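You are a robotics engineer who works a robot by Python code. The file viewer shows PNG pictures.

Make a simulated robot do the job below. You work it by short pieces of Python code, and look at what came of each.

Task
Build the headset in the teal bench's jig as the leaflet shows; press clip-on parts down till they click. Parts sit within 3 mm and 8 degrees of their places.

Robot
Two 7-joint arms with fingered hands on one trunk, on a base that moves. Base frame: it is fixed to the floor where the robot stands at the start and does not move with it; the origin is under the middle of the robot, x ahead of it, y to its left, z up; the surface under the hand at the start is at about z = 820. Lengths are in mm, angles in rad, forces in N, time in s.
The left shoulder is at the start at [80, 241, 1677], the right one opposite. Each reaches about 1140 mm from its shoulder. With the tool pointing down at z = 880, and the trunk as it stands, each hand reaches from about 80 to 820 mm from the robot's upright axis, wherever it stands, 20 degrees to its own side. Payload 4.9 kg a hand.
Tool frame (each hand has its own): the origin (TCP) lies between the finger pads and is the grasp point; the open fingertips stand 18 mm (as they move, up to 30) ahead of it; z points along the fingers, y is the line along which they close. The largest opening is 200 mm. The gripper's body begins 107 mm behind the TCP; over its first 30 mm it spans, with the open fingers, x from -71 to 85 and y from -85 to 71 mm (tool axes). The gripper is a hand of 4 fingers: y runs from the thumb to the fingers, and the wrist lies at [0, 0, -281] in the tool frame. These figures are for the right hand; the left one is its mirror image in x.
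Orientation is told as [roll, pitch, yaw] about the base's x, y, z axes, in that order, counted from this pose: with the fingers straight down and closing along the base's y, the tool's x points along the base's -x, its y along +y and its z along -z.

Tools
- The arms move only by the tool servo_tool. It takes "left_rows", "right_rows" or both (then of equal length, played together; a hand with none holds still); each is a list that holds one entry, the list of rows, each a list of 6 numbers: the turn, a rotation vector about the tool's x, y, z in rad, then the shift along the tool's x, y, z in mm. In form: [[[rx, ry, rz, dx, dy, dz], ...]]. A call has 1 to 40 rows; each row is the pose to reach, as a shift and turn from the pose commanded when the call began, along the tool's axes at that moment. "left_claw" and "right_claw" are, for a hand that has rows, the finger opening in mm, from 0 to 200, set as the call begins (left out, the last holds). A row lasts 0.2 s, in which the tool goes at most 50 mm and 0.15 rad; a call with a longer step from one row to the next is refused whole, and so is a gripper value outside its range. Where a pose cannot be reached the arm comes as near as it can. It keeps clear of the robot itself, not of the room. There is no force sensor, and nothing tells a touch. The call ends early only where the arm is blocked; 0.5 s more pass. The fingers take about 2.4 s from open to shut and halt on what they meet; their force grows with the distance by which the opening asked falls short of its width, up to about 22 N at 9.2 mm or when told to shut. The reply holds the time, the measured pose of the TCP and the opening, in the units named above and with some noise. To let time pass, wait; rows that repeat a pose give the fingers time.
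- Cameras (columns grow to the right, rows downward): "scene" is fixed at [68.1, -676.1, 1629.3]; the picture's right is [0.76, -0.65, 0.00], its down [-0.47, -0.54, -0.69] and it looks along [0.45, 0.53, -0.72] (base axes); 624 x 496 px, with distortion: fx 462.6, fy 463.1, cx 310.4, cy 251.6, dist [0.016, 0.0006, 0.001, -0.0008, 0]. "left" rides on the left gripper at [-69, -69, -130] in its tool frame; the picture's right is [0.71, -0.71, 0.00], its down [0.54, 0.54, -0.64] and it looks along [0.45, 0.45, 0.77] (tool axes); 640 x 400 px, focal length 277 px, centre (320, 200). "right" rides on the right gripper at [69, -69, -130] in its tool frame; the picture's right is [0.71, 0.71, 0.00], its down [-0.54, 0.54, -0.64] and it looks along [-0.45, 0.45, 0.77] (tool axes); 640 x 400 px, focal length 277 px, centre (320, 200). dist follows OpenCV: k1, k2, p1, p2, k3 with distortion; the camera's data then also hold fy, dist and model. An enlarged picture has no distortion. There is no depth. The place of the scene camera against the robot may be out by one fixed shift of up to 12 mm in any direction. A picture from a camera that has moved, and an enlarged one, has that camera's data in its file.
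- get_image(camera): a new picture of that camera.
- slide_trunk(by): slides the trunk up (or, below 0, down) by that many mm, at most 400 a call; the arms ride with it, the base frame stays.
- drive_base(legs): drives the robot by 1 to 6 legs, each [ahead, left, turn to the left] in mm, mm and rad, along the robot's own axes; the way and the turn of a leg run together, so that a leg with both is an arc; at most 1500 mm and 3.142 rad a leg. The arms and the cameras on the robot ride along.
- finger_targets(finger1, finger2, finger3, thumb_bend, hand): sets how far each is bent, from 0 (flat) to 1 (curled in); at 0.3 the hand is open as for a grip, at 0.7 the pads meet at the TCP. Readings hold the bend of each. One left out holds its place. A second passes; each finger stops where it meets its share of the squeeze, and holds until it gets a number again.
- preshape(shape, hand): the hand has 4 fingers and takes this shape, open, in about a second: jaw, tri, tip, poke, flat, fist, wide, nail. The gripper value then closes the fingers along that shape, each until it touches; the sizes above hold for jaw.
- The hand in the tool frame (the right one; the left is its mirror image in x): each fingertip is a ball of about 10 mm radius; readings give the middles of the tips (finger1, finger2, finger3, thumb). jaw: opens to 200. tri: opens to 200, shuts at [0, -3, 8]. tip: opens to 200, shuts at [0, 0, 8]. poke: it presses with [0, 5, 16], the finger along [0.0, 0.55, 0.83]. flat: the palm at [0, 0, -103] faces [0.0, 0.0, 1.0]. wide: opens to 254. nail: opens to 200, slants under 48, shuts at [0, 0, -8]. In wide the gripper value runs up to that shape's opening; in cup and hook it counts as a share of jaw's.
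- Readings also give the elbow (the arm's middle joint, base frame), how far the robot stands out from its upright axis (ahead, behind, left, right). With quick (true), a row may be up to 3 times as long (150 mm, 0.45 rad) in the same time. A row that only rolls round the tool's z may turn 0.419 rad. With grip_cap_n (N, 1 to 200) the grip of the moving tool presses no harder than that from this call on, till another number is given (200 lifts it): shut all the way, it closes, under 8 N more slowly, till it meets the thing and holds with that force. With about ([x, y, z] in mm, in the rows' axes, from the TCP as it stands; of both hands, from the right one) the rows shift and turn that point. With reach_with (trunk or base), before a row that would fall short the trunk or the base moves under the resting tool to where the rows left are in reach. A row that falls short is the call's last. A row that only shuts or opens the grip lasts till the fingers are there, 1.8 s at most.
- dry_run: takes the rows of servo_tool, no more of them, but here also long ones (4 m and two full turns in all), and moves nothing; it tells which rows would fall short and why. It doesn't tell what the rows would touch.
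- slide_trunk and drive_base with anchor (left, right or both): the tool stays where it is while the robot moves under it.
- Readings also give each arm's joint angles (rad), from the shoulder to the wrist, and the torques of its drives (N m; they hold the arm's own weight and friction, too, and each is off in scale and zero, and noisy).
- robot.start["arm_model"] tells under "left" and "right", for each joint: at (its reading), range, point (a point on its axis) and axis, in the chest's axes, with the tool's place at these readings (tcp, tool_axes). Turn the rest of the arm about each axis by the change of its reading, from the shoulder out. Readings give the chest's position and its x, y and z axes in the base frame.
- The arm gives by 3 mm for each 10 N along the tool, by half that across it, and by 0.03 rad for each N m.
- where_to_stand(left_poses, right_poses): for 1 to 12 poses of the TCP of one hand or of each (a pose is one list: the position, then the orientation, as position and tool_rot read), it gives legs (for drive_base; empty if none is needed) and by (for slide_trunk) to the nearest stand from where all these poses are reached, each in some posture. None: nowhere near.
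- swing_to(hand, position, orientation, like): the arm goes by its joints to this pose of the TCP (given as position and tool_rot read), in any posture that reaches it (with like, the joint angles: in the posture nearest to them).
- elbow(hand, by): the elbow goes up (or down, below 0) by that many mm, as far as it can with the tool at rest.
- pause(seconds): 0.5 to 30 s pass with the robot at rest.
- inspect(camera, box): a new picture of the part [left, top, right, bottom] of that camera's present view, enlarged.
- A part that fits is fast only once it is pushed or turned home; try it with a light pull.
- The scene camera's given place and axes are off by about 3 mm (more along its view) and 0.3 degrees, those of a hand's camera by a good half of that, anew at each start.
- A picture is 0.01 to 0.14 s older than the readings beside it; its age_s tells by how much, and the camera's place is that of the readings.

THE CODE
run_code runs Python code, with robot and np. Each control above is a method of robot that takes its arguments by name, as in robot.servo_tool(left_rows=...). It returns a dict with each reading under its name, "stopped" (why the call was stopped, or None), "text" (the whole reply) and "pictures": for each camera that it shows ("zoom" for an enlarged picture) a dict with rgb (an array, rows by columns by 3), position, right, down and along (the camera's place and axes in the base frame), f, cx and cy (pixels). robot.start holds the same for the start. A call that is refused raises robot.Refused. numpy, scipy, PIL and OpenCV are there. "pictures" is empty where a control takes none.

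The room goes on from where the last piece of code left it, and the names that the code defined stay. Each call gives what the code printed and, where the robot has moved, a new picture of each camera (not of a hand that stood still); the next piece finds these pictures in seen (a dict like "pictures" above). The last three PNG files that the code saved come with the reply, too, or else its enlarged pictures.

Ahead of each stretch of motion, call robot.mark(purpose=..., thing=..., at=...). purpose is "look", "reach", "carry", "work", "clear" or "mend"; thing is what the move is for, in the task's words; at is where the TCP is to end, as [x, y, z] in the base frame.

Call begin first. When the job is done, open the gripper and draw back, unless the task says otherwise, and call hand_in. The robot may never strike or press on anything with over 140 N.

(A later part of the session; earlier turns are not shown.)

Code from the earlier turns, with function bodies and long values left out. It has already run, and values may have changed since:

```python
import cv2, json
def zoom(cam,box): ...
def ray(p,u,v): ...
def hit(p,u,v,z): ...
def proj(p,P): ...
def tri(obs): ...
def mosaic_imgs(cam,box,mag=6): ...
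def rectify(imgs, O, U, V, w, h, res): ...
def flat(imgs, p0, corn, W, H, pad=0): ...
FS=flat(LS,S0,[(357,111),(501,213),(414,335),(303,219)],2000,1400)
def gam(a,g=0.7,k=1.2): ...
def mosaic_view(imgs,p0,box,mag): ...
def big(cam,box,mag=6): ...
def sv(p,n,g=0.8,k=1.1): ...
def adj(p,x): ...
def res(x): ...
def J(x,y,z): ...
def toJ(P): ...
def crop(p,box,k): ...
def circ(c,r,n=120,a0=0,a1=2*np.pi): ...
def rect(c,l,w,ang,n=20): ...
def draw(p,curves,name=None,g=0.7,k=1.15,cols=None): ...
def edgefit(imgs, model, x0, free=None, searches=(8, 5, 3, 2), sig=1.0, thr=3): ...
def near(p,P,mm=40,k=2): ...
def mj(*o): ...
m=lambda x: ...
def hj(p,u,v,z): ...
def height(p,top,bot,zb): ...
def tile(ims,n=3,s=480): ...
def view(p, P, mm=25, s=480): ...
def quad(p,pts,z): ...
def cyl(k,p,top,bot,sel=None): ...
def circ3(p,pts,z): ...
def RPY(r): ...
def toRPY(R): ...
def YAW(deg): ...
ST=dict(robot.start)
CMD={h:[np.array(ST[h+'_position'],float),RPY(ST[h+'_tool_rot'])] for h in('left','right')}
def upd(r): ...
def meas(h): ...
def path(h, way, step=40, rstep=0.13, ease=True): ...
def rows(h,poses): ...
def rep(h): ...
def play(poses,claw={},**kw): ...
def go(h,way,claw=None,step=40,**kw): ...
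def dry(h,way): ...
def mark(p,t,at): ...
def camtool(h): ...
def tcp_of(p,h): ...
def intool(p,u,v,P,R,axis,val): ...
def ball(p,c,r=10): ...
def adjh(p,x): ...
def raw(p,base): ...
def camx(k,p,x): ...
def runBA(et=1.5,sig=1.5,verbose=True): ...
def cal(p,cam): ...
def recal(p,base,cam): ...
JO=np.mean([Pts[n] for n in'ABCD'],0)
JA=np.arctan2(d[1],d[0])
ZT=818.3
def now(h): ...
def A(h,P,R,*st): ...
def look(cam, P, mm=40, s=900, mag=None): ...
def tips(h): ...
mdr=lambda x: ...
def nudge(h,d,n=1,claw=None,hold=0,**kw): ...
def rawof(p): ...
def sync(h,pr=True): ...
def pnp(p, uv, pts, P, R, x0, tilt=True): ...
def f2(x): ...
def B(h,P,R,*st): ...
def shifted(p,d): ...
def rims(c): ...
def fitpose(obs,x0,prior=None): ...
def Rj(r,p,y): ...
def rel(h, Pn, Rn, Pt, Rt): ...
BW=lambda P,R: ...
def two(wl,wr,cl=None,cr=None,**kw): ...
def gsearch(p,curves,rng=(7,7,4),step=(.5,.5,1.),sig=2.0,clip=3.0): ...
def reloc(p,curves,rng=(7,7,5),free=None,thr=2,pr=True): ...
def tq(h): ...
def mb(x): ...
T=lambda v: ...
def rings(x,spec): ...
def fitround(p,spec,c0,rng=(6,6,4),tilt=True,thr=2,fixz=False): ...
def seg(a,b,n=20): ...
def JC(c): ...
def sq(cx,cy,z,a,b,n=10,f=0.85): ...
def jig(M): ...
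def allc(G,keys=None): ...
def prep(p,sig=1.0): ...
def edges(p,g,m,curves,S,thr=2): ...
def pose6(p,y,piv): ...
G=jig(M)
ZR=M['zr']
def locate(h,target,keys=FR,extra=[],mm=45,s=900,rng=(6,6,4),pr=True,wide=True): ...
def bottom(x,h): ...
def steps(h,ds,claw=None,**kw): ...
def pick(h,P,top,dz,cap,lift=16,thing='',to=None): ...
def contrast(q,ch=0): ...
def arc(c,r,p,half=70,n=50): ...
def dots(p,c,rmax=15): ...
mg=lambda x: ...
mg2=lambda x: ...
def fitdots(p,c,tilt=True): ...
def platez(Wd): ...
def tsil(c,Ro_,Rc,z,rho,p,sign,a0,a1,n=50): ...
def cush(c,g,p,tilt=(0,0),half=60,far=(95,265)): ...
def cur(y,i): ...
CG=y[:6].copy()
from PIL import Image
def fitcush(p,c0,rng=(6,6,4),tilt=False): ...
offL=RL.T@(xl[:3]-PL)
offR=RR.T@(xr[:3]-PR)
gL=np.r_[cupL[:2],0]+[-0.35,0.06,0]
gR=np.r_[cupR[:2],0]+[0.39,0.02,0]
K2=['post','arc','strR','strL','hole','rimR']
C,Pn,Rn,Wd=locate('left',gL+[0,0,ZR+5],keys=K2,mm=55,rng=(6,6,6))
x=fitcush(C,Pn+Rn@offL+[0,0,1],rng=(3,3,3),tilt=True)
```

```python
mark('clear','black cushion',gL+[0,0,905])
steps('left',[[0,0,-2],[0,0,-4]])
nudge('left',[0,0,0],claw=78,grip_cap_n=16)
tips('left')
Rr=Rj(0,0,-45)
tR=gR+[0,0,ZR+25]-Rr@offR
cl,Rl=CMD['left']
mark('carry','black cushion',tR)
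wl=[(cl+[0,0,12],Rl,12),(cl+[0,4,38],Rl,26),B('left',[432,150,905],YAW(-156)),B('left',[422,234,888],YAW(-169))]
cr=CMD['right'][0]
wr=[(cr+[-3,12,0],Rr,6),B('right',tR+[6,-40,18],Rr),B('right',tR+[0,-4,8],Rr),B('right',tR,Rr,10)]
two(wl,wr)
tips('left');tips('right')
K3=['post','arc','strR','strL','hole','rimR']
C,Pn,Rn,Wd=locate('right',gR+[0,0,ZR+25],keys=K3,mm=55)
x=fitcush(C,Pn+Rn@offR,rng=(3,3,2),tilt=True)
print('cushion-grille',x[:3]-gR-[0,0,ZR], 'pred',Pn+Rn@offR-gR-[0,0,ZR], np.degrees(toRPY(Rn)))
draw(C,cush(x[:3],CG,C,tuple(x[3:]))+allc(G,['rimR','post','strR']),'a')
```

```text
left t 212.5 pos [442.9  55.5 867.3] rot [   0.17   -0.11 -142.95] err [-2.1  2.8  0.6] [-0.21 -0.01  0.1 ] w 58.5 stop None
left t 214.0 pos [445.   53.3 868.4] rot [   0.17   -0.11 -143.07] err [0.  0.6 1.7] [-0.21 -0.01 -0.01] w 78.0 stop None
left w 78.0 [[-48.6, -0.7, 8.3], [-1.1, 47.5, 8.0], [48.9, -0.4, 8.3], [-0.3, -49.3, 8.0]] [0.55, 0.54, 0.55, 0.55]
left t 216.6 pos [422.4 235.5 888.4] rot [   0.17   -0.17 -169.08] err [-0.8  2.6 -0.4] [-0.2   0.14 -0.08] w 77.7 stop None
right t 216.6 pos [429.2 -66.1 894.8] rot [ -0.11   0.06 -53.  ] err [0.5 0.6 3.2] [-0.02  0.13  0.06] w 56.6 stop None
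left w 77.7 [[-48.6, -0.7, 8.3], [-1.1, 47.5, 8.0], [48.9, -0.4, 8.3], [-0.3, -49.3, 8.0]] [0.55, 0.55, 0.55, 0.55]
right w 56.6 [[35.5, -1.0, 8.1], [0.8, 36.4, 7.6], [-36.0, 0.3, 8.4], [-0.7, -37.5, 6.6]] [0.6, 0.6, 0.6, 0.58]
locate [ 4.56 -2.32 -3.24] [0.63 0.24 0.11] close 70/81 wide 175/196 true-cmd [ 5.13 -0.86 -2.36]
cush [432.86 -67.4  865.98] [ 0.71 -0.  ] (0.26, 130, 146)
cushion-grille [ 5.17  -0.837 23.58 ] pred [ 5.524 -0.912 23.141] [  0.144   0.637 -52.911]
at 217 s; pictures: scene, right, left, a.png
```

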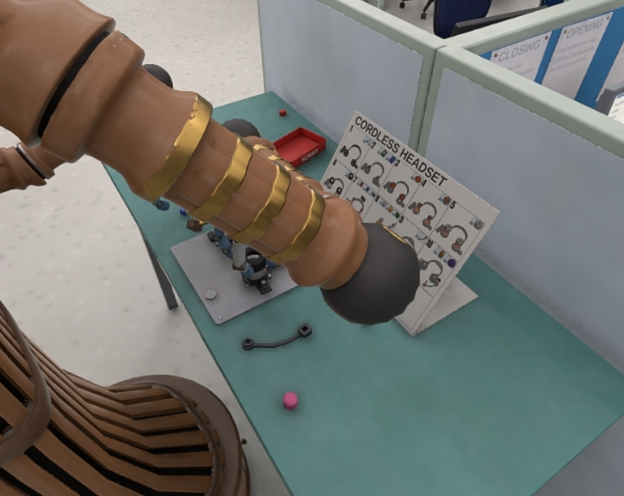

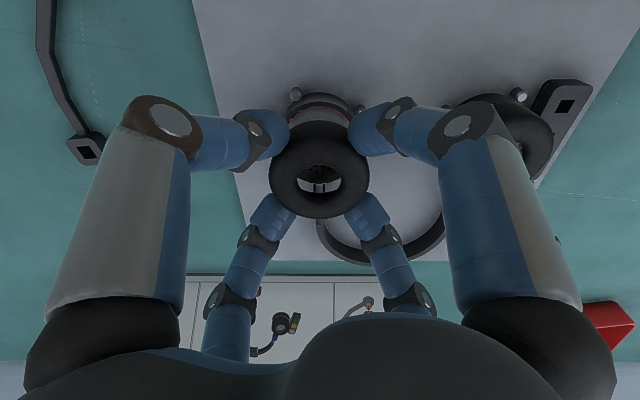

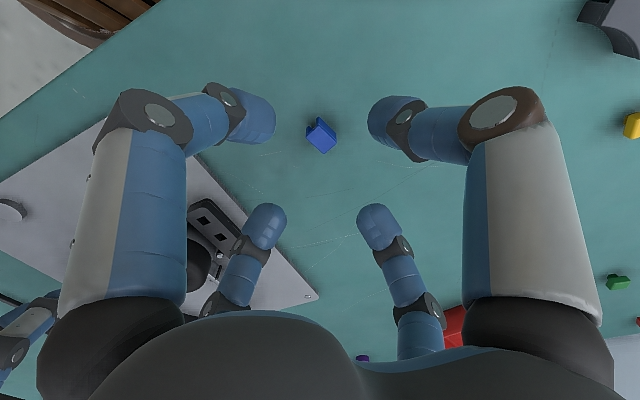

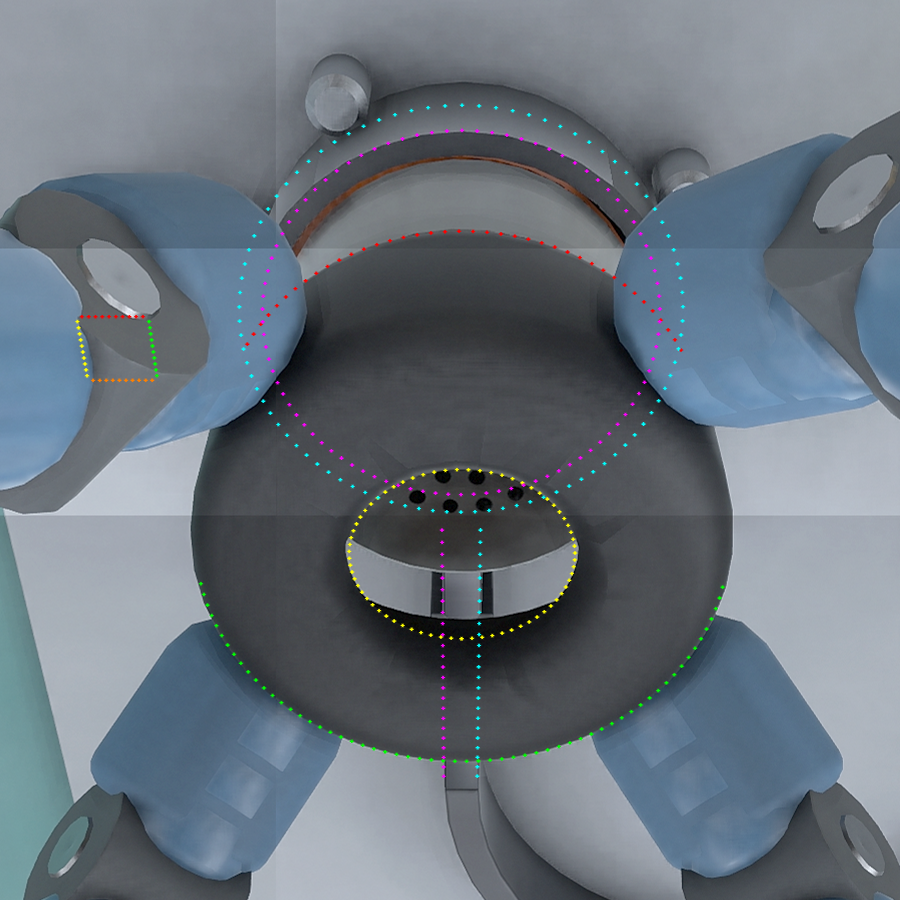

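```python
C,Pn,Rn,Wd=locate('right',gR+[0,0,ZR+25],keys=K3,mm=55,rng=(2.4,2.4,3))
x=fitcush(C,Pn+Rn@offR,rng=(3,3,2),tilt=True)
print('cushion-grille',x[:3]-gR-[0,0,ZR], 'pred',Pn+Rn@offR-gR-[0,0,ZR], np.degrees(toRPY(Rn)))
draw(C,cush(x[:3],CG,C,tuple(x[3:]))+allc(G,['rimR','post','strR']),'a'); draw(Wd,allc(G,K3),'b')
```

```text
locate [ 0.44 -1.61 -0.89] [-0.11 -0.16  0.09] close 60/70 wide 163/177 true-cmd [ 0.84  0.17 -0.01]
cush [428.49 -66.64 868.56] [ 0.   -0.25] (0.27, 133, 146)
cushion-grille [ 0.8   -0.086 26.157] pred [ 1.393 -0.191 25.488] [  0.024  -0.19  -52.931]
at 217 s; pictures: a.png, b.png
```

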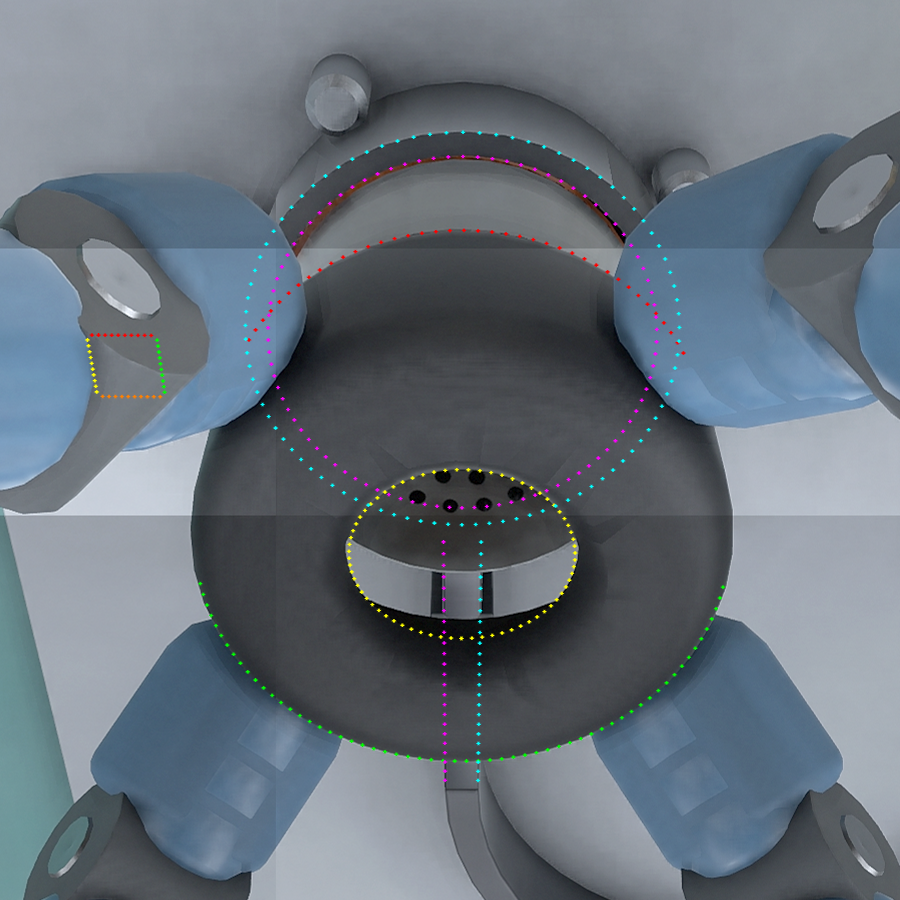

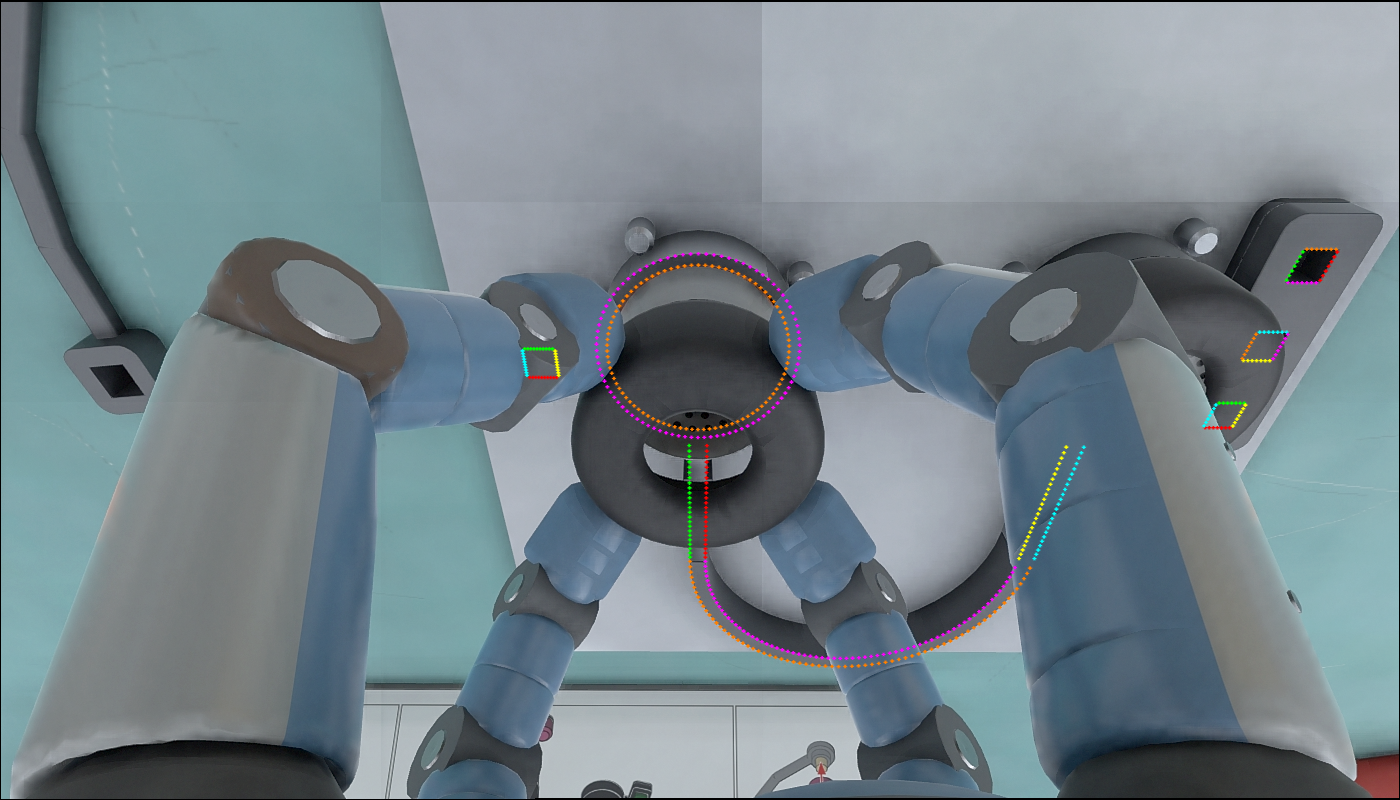

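```python
d=np.array([-0.9,0.1,0])
steps('right',[d+[0,0,-z] for z in (3,6,9,13,17,21,24)])
tips('right')
C,Pn,Rn,Wd=locate('right',gR+[0,0,ZR+5],keys=K3,mm=55,rng=(2.4,2.4,3))
x=fitcush(C,Pn+Rn@offR,rng=(3,3,3),tilt=True)
print('cushion-grille',x[:3]-gR-[0,0,ZR], 'pred',Pn+Rn@offR-gR-[0,0,ZR], np.degrees(toRPY(Rn)))
draw(C,cush(x[:3],CG,C,tuple(x[3:]))+allc(G,['rimR','post','strR']),'a')
```

```text
right t 218.3 pos [426.9 -65.4 867.8] rot [ -0.06   0.11 -53.  ] err [-0.9  1.2  0.2] [0.06 0.11 0.06] w 56.6 stop None
right w 56.6 [[35.9, 0.0, 7.0], [0.7, 35.4, 7.1], [-35.9, -1.2, 7.8], [-0.3, -37.4, 7.3]] [0.6, 0.6, 0.6, 0.58]
locate [ 0.05 -1.06 -0.82] [-0.15 -0.17  0.16] close 65/86 wide 190/215 true-cmd [0.61 0.44 0.17]
cush [427.55 -66.4  844.69] [-0.07 -0.26] (0.28, 133, 152)
cushion-grille [-0.142  0.159  2.289] pred [0.232 0.17  1.671] [ -0.063  -0.15  -52.885]
at 218 s; pictures: scene, right, a.png
```

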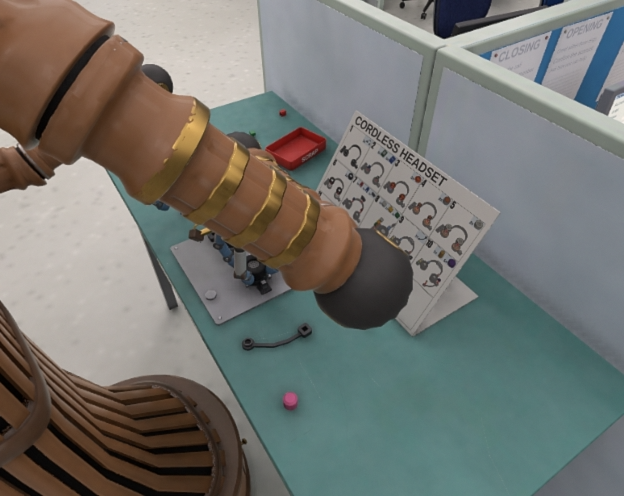

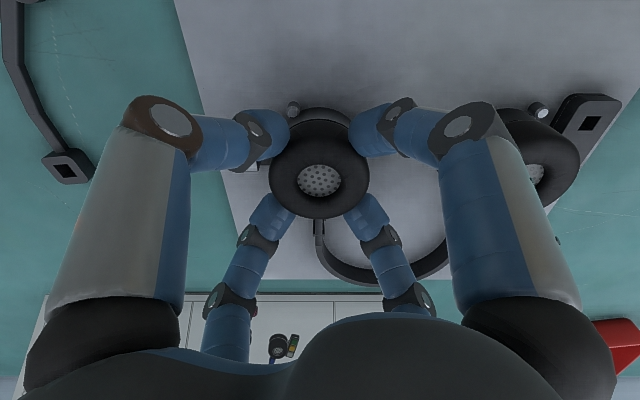

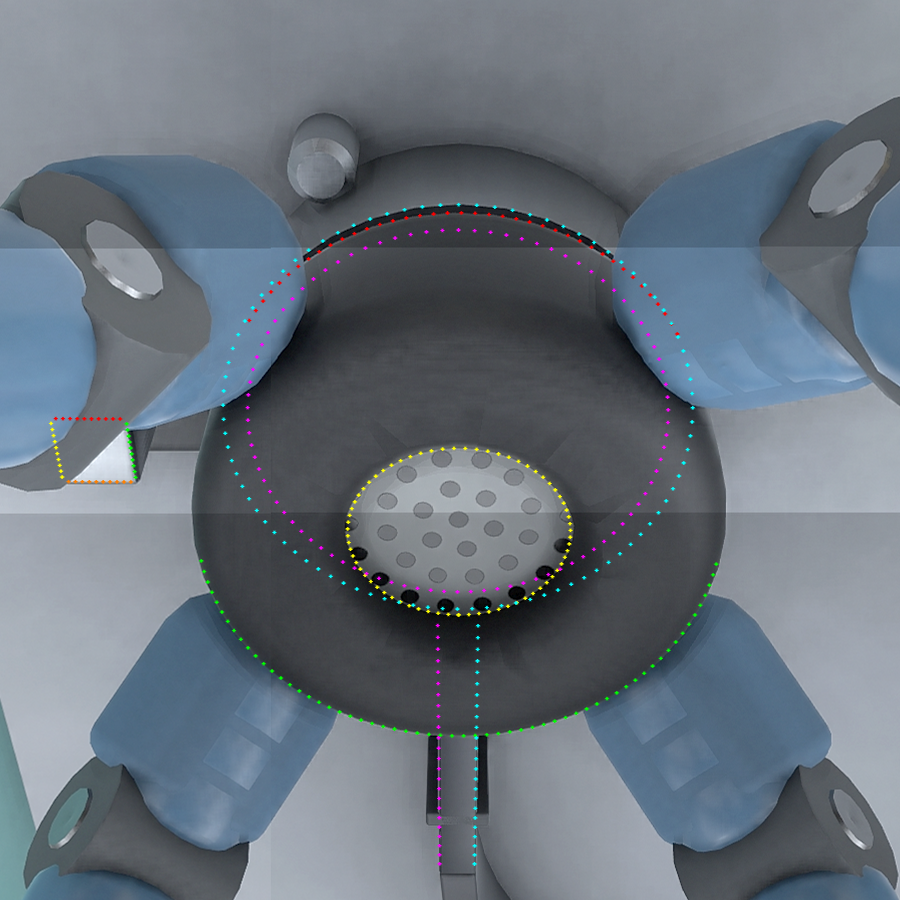

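```python
mark('work','black cushion',gR+[0,0,ZR+23])
steps('right',[[0,0,-2],[0,0,-4],[0,0,-6],[0,0,-8.3],[0,0,-8.3]])
K4=['post','arc','strR','strL','hole']
C,Pn,Rn,Wd=locate('right',gR+[0,0,ZR+5],keys=K4,mm=55,rng=(2.4,2.4,3))
x=fitcush(C,Pn+Rn@offR+[0,0,1],rng=(3,3,3),tilt=True)
print('cushion-grille',x[:3]-gR-[0,0,ZR], 'pred',Pn+Rn@offR-gR-[0,0,ZR], np.degrees(toRPY(Rn)))
draw(C,cush(x[:3],CG,C,tuple(x[3:]))+allc(G,['rimR','post','strR']),'a')
steps('right',[[0,0,4],[0,0,7],[0,0,9],[0,0,10.5]])
C,Pn,Rn,Wd=locate('right',gR+[0,0,ZR+5],keys=K4,mm=55,rng=(3.6,3.6,6))
x=fitcush(C,Pn+Rn@offR+[0,0,1],rng=(3,3,3),tilt=True)
print('cushion-grille',x[:3]-gR-[0,0,ZR], 'pred',Pn+Rn@offR-gR-[0,0,ZR], np.degrees(toRPY(Rn)))
draw(C,cush(x[:3],CG,C,tuple(x[3:]))+allc(G,['rimR','post','strR']),'b')
```

```text
right t 219.4 pos [427.8 -64.4 868. ] rot [  0.06  -0.17 -53.  ] err [-0.   2.2  8.7] [-0.1  -0.15  0.06] w 57.3 stop None
locate [ 0.21 -1.32 -1.02] [-0.13 -0.05  0.1 ] close 38/45 wide 149/163 true-cmd [0.12 0.53 6.61]
cush [426.74 -66.31 844.18] [-0.05  0.05] (0.25, 135, 153)
cushion-grille [-0.948  0.243  1.775] pred [-0.213  0.262 -0.193] [  0.036  -0.237 -52.862]
right t 220.5 pos [426.6 -65.1 871.6] rot [ -0.11  -0.11 -52.94] err [-1.2  1.5  1.8] [-0.16  0.02  0.11] w 57.0 stop None
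locate [-0.51 -0.85 -3.4 ] [ 0.43 -0.56  0.26] close 35/45 wide 150/165 true-cmd [ 0.04  0.37 -2.84]
cush [426.67 -66.26 844.35] [-0.12  0.05] (0.25, 138, 149)
cushion-grille [-1.019  0.301  1.949] pred [-0.156  0.262  0.857] [  0.529  -0.119 -52.733]
at 220 s; pictures: scene, a.png, b.png
```

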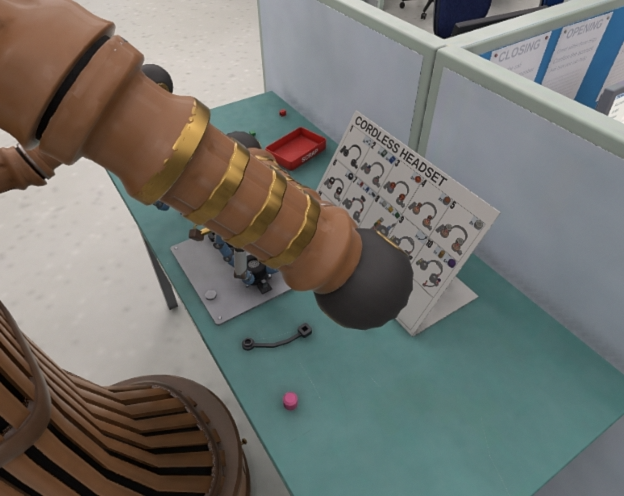

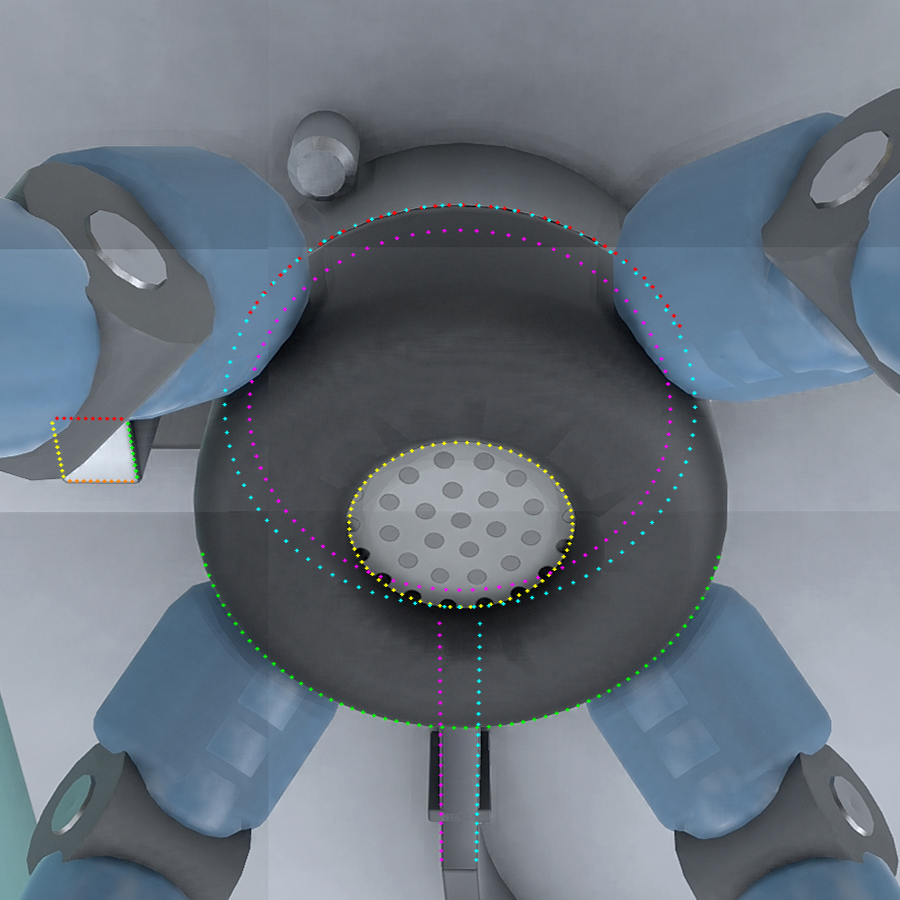

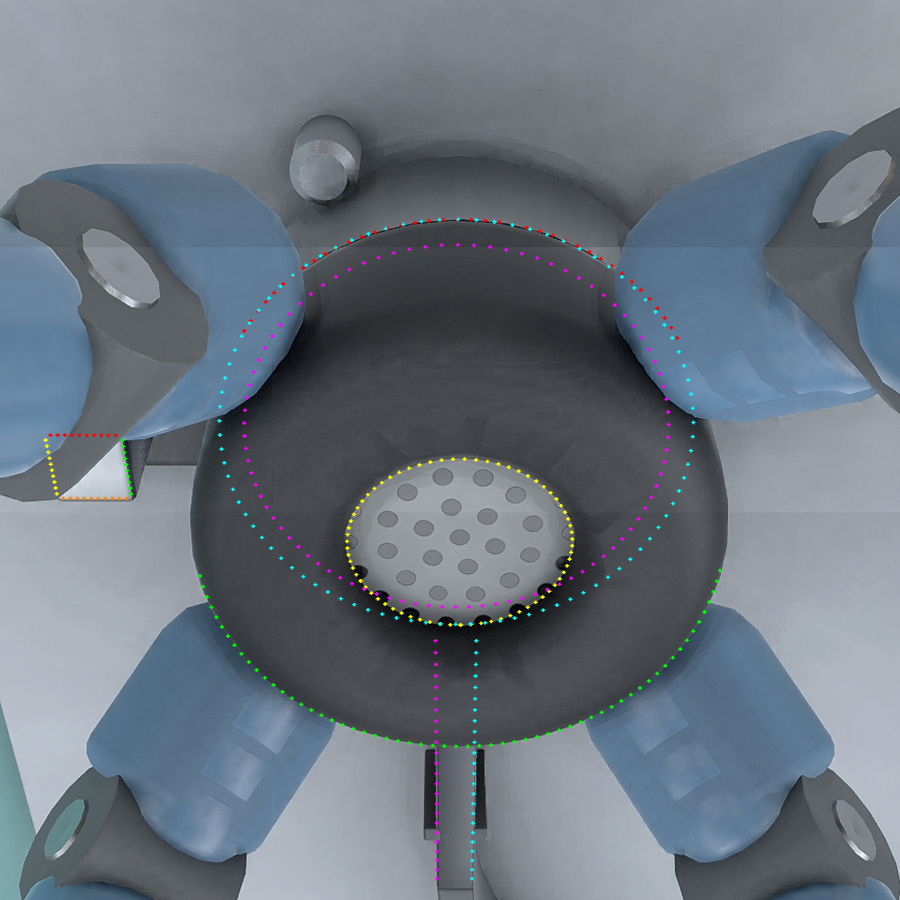

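```python
S1=cal(big('scene',[200,0,520,200],4),'scene'); sv(S1,'a',0.8)
L1=cal(big('left',[480,200,640,400],5),'left'); sv(L1,'b',0.7)
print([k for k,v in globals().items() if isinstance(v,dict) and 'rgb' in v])
print(robot.start['pictures'].keys())
im=np.concatenate([robot.start['pictures'][k]['rgb'] for k in ('left','right')],0); sv(im,'c',0.8)
```

```text
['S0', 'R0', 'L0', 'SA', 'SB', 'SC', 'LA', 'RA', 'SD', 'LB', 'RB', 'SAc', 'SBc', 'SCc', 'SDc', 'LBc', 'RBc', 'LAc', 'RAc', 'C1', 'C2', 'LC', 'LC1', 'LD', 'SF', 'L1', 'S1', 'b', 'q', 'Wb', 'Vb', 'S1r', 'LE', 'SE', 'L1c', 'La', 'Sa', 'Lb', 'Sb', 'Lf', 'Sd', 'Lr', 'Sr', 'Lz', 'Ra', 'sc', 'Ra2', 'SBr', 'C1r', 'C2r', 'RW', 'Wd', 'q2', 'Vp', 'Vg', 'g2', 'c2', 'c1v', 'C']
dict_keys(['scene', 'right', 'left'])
at 220 s; pictures: a.png, b.png, c.png
```

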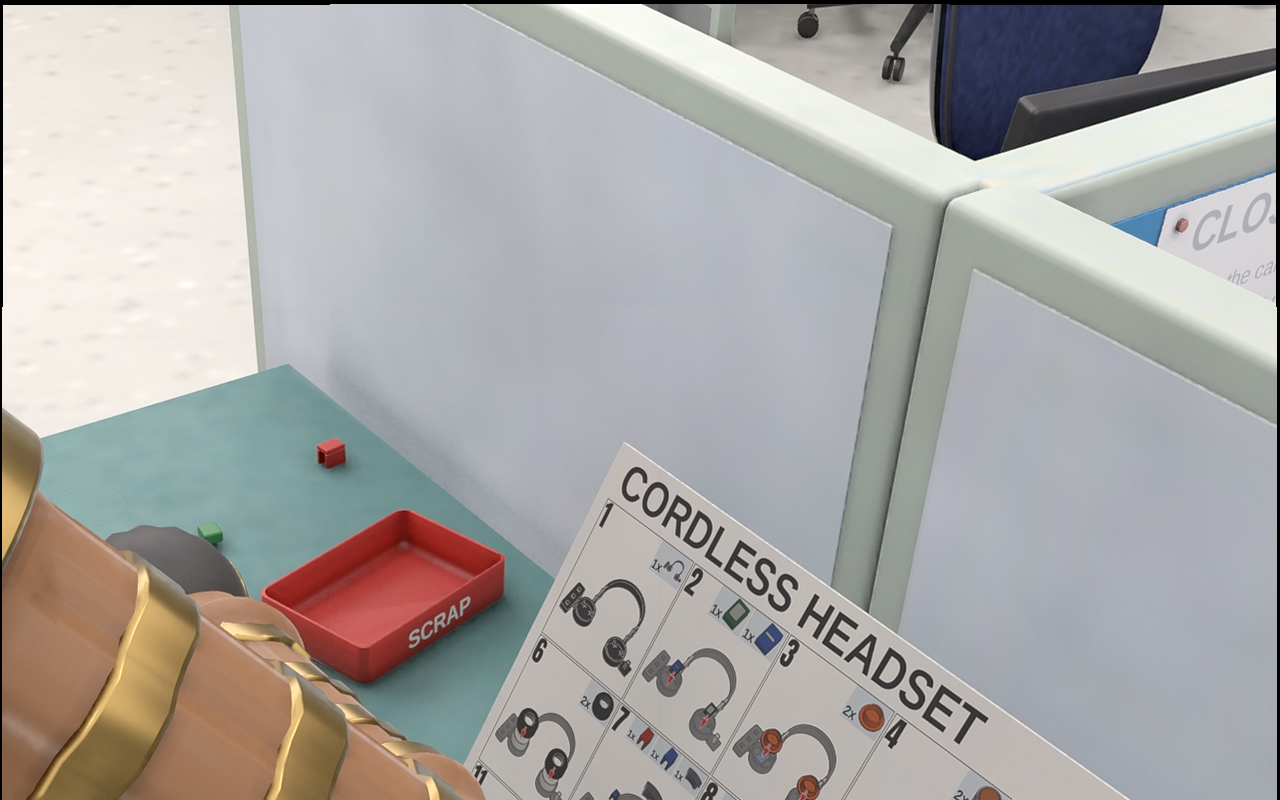

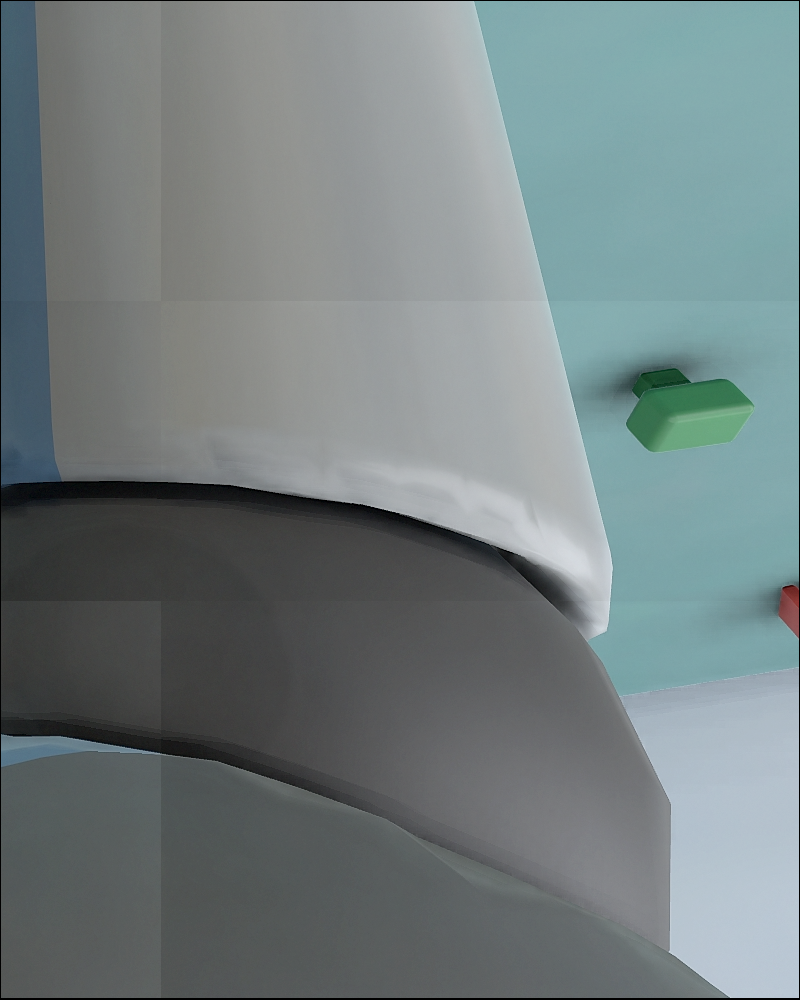

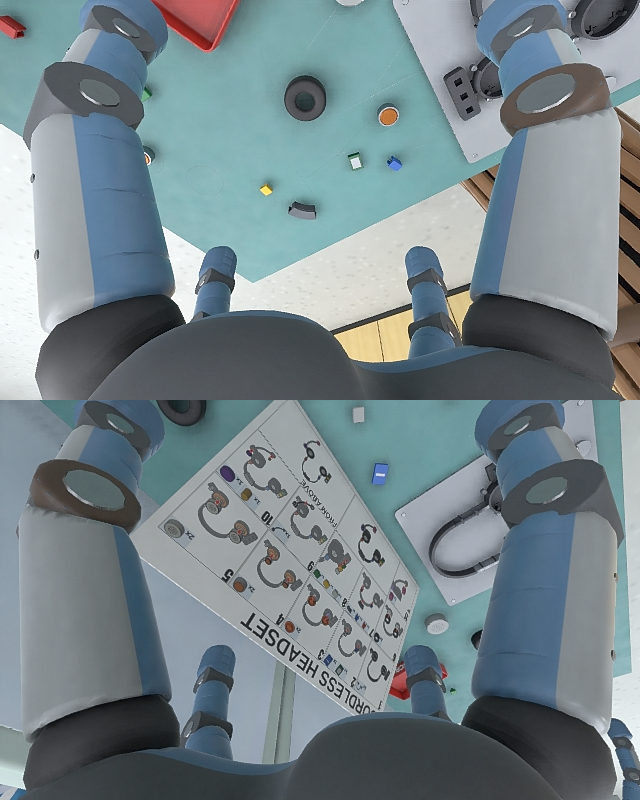

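```python
Rs=cal(robot.start['pictures']['right'],'right')
print(Rs['position'], toJ(Rs['position']))
a=gam(Rs['rgb'],0.8,1.1)
c1=cv2.resize(a[240:400,220:340],None,fx=6,fy=6,interpolation=cv2.INTER_CUBIC); c2=cv2.resize(a[240:400,0:80],None,fx=6,fy=6,interpolation=cv2.INTER_CUBIC)
Image.fromarray(np.concatenate([c1,c2],1)).save('a.png')
print(toJ(hit(S1,289,364,ZT)), toJ(hit(S1,553,576,ZT)), toJ(hit(S1,45,436,ZT)), toJ(hit(S1,331,446,ZT+17)))
```

```text
[ 530.59  -389.103 1286.41 ] [ 132.449 -365.089 1286.41 ]
[458.259 697.939 818.3  ] [459.816 285.435 818.3  ] [218.806 699.61  818.3  ] [401.201 524.166 835.3  ]
at 220 s; pictures: a.png
```

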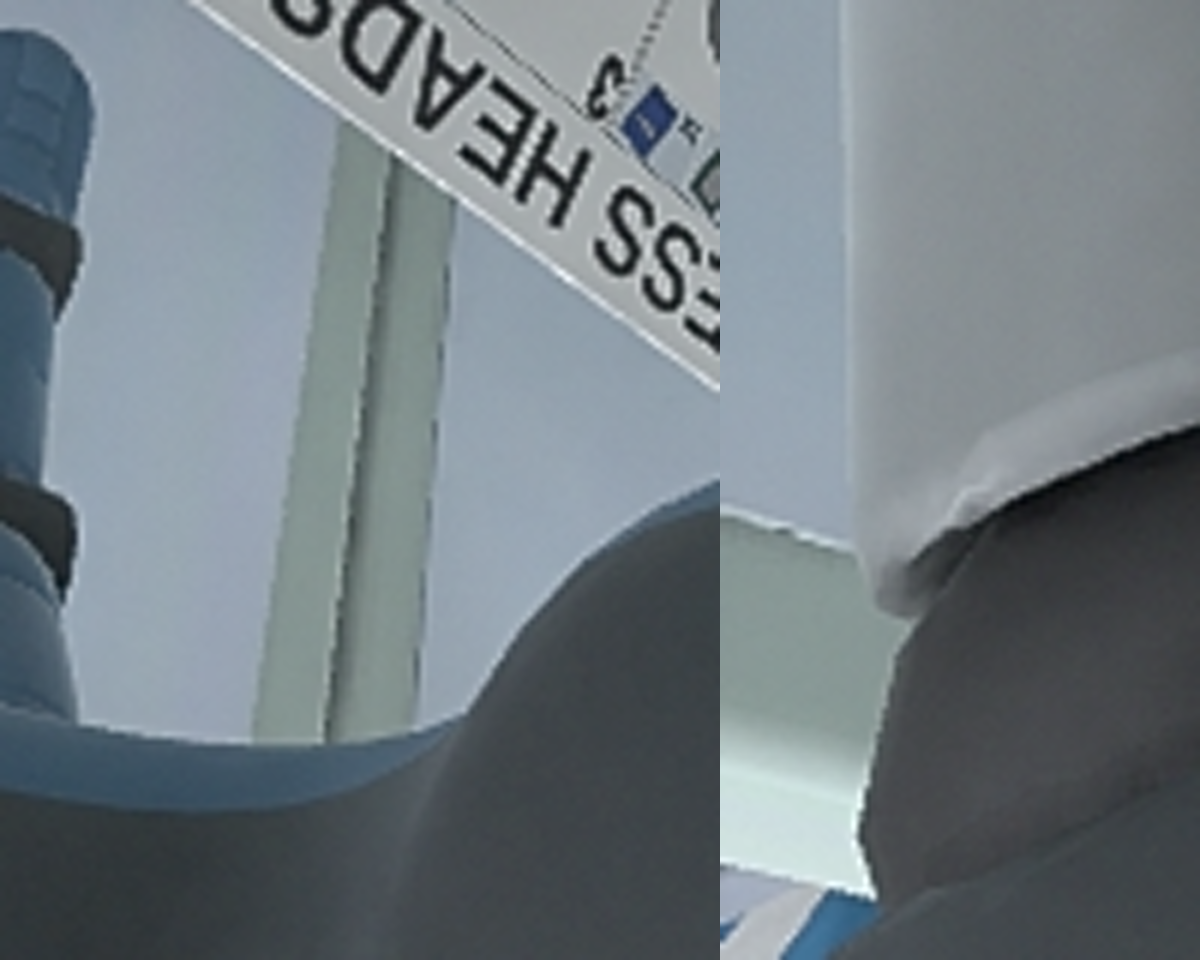

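```python
def rayJ(p,u,v):
    o=toJ(p['position']); q=toJ(hit(p,u,v,p['position'][2]-100)); d=q-o; return o,d/np.linalg.norm(d)
def at_x(p,u,v,X):
    o,d=rayJ(p,u,v); return o+d*(X-o[0])/d[0]
for X in (460,480,500,520,540):
    print(X,'scene seam',at_x(S1,925,320,X).round(0),at_x(S1,872,600,X).round(0),'right seam',at_x(Rs,220+390/6,240+170/6,X).round(0),at_x(Rs,220+328/6,240+735/6,X).round(0))
    print('   rail scene',at_x(S1,975,270,X).round(0),at_x(S1,1270,422,X).round(0),at_x(S1,470,5,X).round(0),'right',at_x(Rs,(725-720)/6,240+512/6,X).round(0),at_x(Rs,(850-720)/6,240+545/6,X).round(0), 'end',at_x(S1,258,360,X).round(0))
```

```text
460 scene seam [ 460.  -40. 1156.] [460. -41. 978.] right seam [460. -41. 953.] [ 460.  -41. 1123.]
   rail scene [ 460.  -67. 1194.] [ 460. -258. 1194.] [ 460.  408. 1195.] right [ 460. -343. 1183.] [ 460. -329. 1182.] end [460. 763. 794.]
480 scene seam [ 480.  -22. 1143.] [480. -23. 961.] right seam [480. -22. 932.] [ 480.  -21. 1113.]
   rail scene [ 480.  -50. 1182.] [ 480. -245. 1183.] [ 480.  439. 1183.] right [ 480. -342. 1176.] [ 480. -327. 1176.] end [480. 803. 772.]
500 scene seam [ 500.   -4. 1131.] [500.  -5. 943.] right seam [500.  -2. 912.] [ 500.   -1. 1103.]
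   rail scene [ 500.  -33. 1171.] [ 500. -233. 1171.] [ 500.  469. 1172.] right [ 500. -340. 1170.] [ 500. -325. 1169.] end [500. 842. 750.]
520 scene seam [ 520.   14. 1118.] [520.  13. 926.] right seam [520.  18. 892.] [ 520.   19. 1093.]
   rail scene [ 520.  -16. 1159.] [ 520. -221. 1160.] [ 520.  499. 1160.] right [ 520. -339. 1164.] [ 520. -323. 1163.] end [520. 882. 728.]
540 scene seam [ 540.   32. 1106.] [540.  31. 909.] right seam [540.  38. 871.] [ 540.   38. 1083.]
   rail scene [ 540.    2. 1148.] [ 540. -209. 1149.] [ 540.  529. 1149.] right [ 540. -338. 1157.] [ 540. -321. 1156.] end [540. 922. 705.]
at 220 s; pictures: none, as the robot has not moved
```

```python
WALL=505
mark('clear','black cushion',[490,-310,925])
steps('right',[[0,0,-1.5],[0,0,-3.2]])
nudge('right',[0,0,0],claw=78,grip_cap_n=16)
cr,Rr=CMD['right']
go('right',[(cr+[0,0,12],Rr,12),(cr+[0,-4,38],Rr,26),B('right',[455,-190,925],YAW(-42)),B('right',[490,-310,925],YAW(-30))])
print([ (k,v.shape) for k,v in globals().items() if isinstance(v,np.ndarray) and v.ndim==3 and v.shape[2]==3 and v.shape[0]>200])
Rw=cal(big('right',[0,0,640,400],2.2),'right'); sv(Rw,'a')
```

```text
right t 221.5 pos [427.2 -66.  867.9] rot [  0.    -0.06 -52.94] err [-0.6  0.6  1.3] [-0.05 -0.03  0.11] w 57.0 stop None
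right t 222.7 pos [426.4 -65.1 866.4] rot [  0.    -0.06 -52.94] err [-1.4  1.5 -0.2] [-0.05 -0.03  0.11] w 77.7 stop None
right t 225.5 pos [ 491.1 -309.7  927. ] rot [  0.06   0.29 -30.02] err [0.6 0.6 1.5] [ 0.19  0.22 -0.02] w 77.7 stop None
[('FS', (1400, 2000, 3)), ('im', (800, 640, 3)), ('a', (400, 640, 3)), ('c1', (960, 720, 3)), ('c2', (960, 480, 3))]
at 226 s; pictures: scene, right, a.png
```

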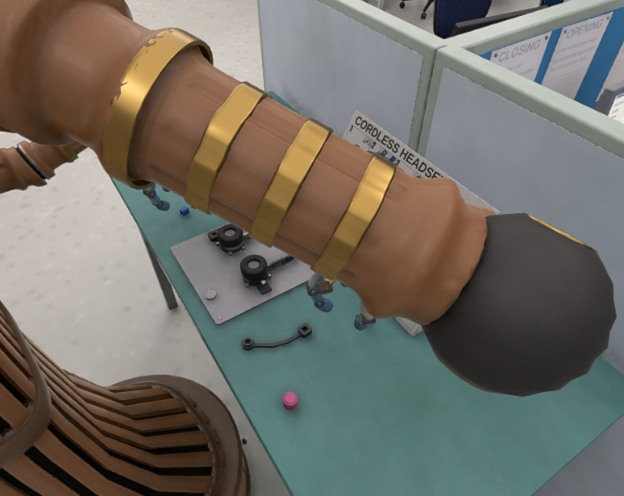

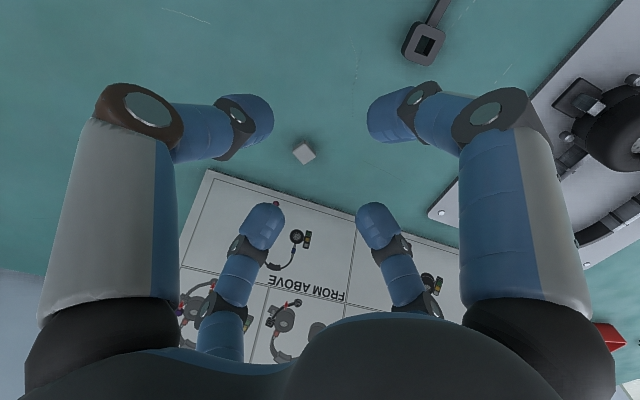

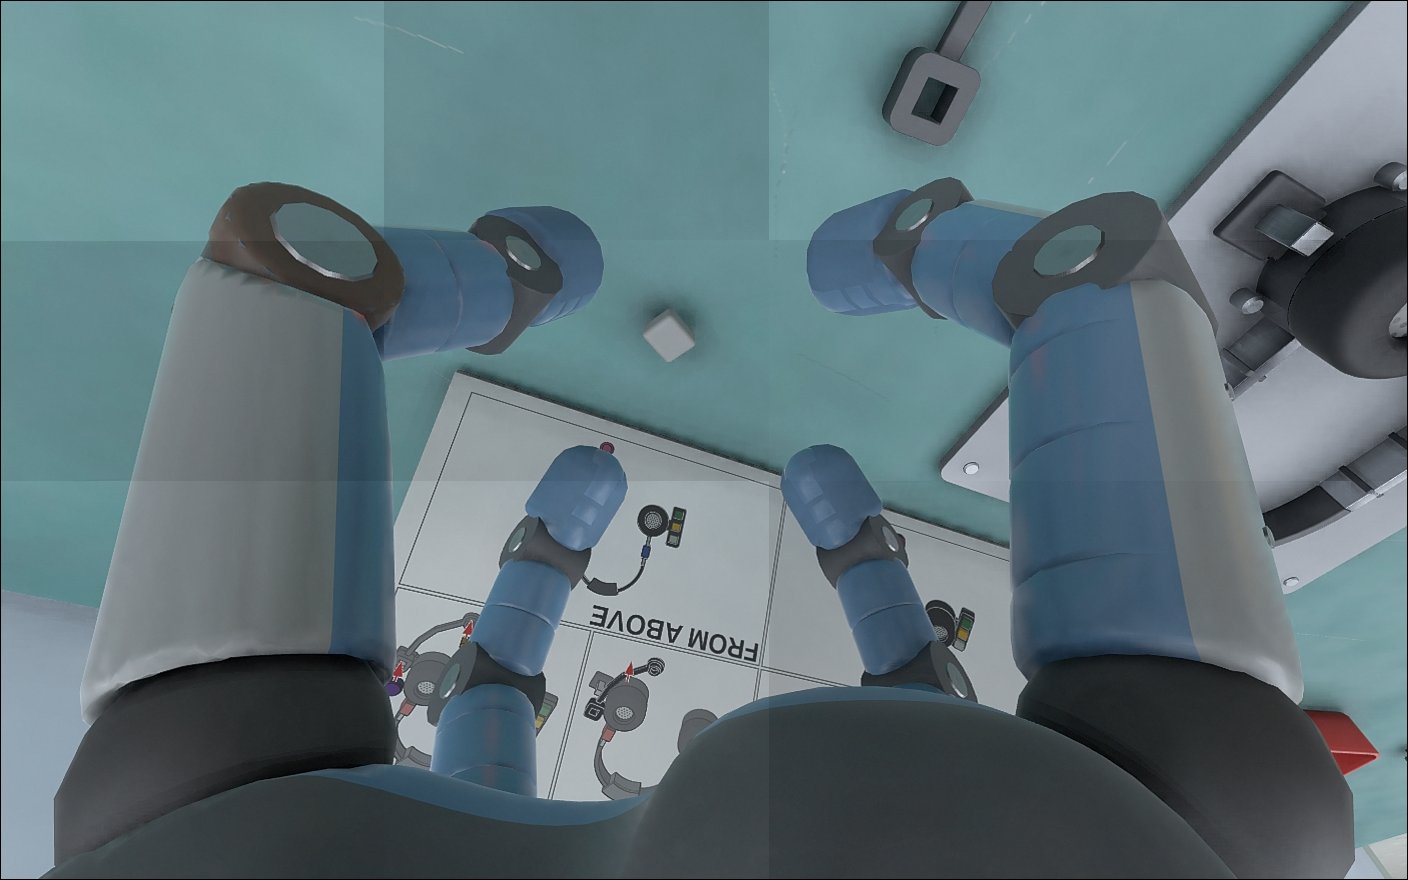

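```python
PR,RR=sync('right')
Z=cal(big('right',[250,200,360,290],6),'right')
def leaf(p,y0,y1,s0,s1,k=14):
    ys=np.arange(y0,y1,-1/k); ss=np.arange(s1,s0,-1/k)
    Y,S_=np.meshgrid(ys,ss); nz=1/np.hypot(1,.56)
    Xj=178.5+S_*.56*nz; Zj=ZT+S_*nz
    c,s=np.cos(JA),np.sin(JA)
    Pw=np.stack([JO[0]+c*Xj-s*Y,JO[1]+s*Xj+c*Y,Zj],-1); uv=proj(p,Pw)
    return cv2.remap(p['rgb'],(uv[...,0]-.5).astype(np.float32),(uv[...,1]-.5).astype(np.float32),cv2.INTER_CUBIC)
sv(leaf(Z,-255,-335,5,75),'a',0.8)
sv(FS,'b',1.0,1.0)
PL,RL=sync('left')
La=look('left',[422,234,ZT+9],22,900); sv(La,'c',0.7)
```

```text
right now [ 489.96 -309.94  925.83] [  0.1    0.33 -29.95] off [-0.54  0.36  0.33] [0.25 0.24 0.05] 0
left now [422.58 234.42 887.1 ] [   0.12   -0.2  -169.04] off [-0.59  1.55 -1.74] [-0.16  0.18 -0.04] 0
at 226 s; pictures: a.png, b.png, c.png
```

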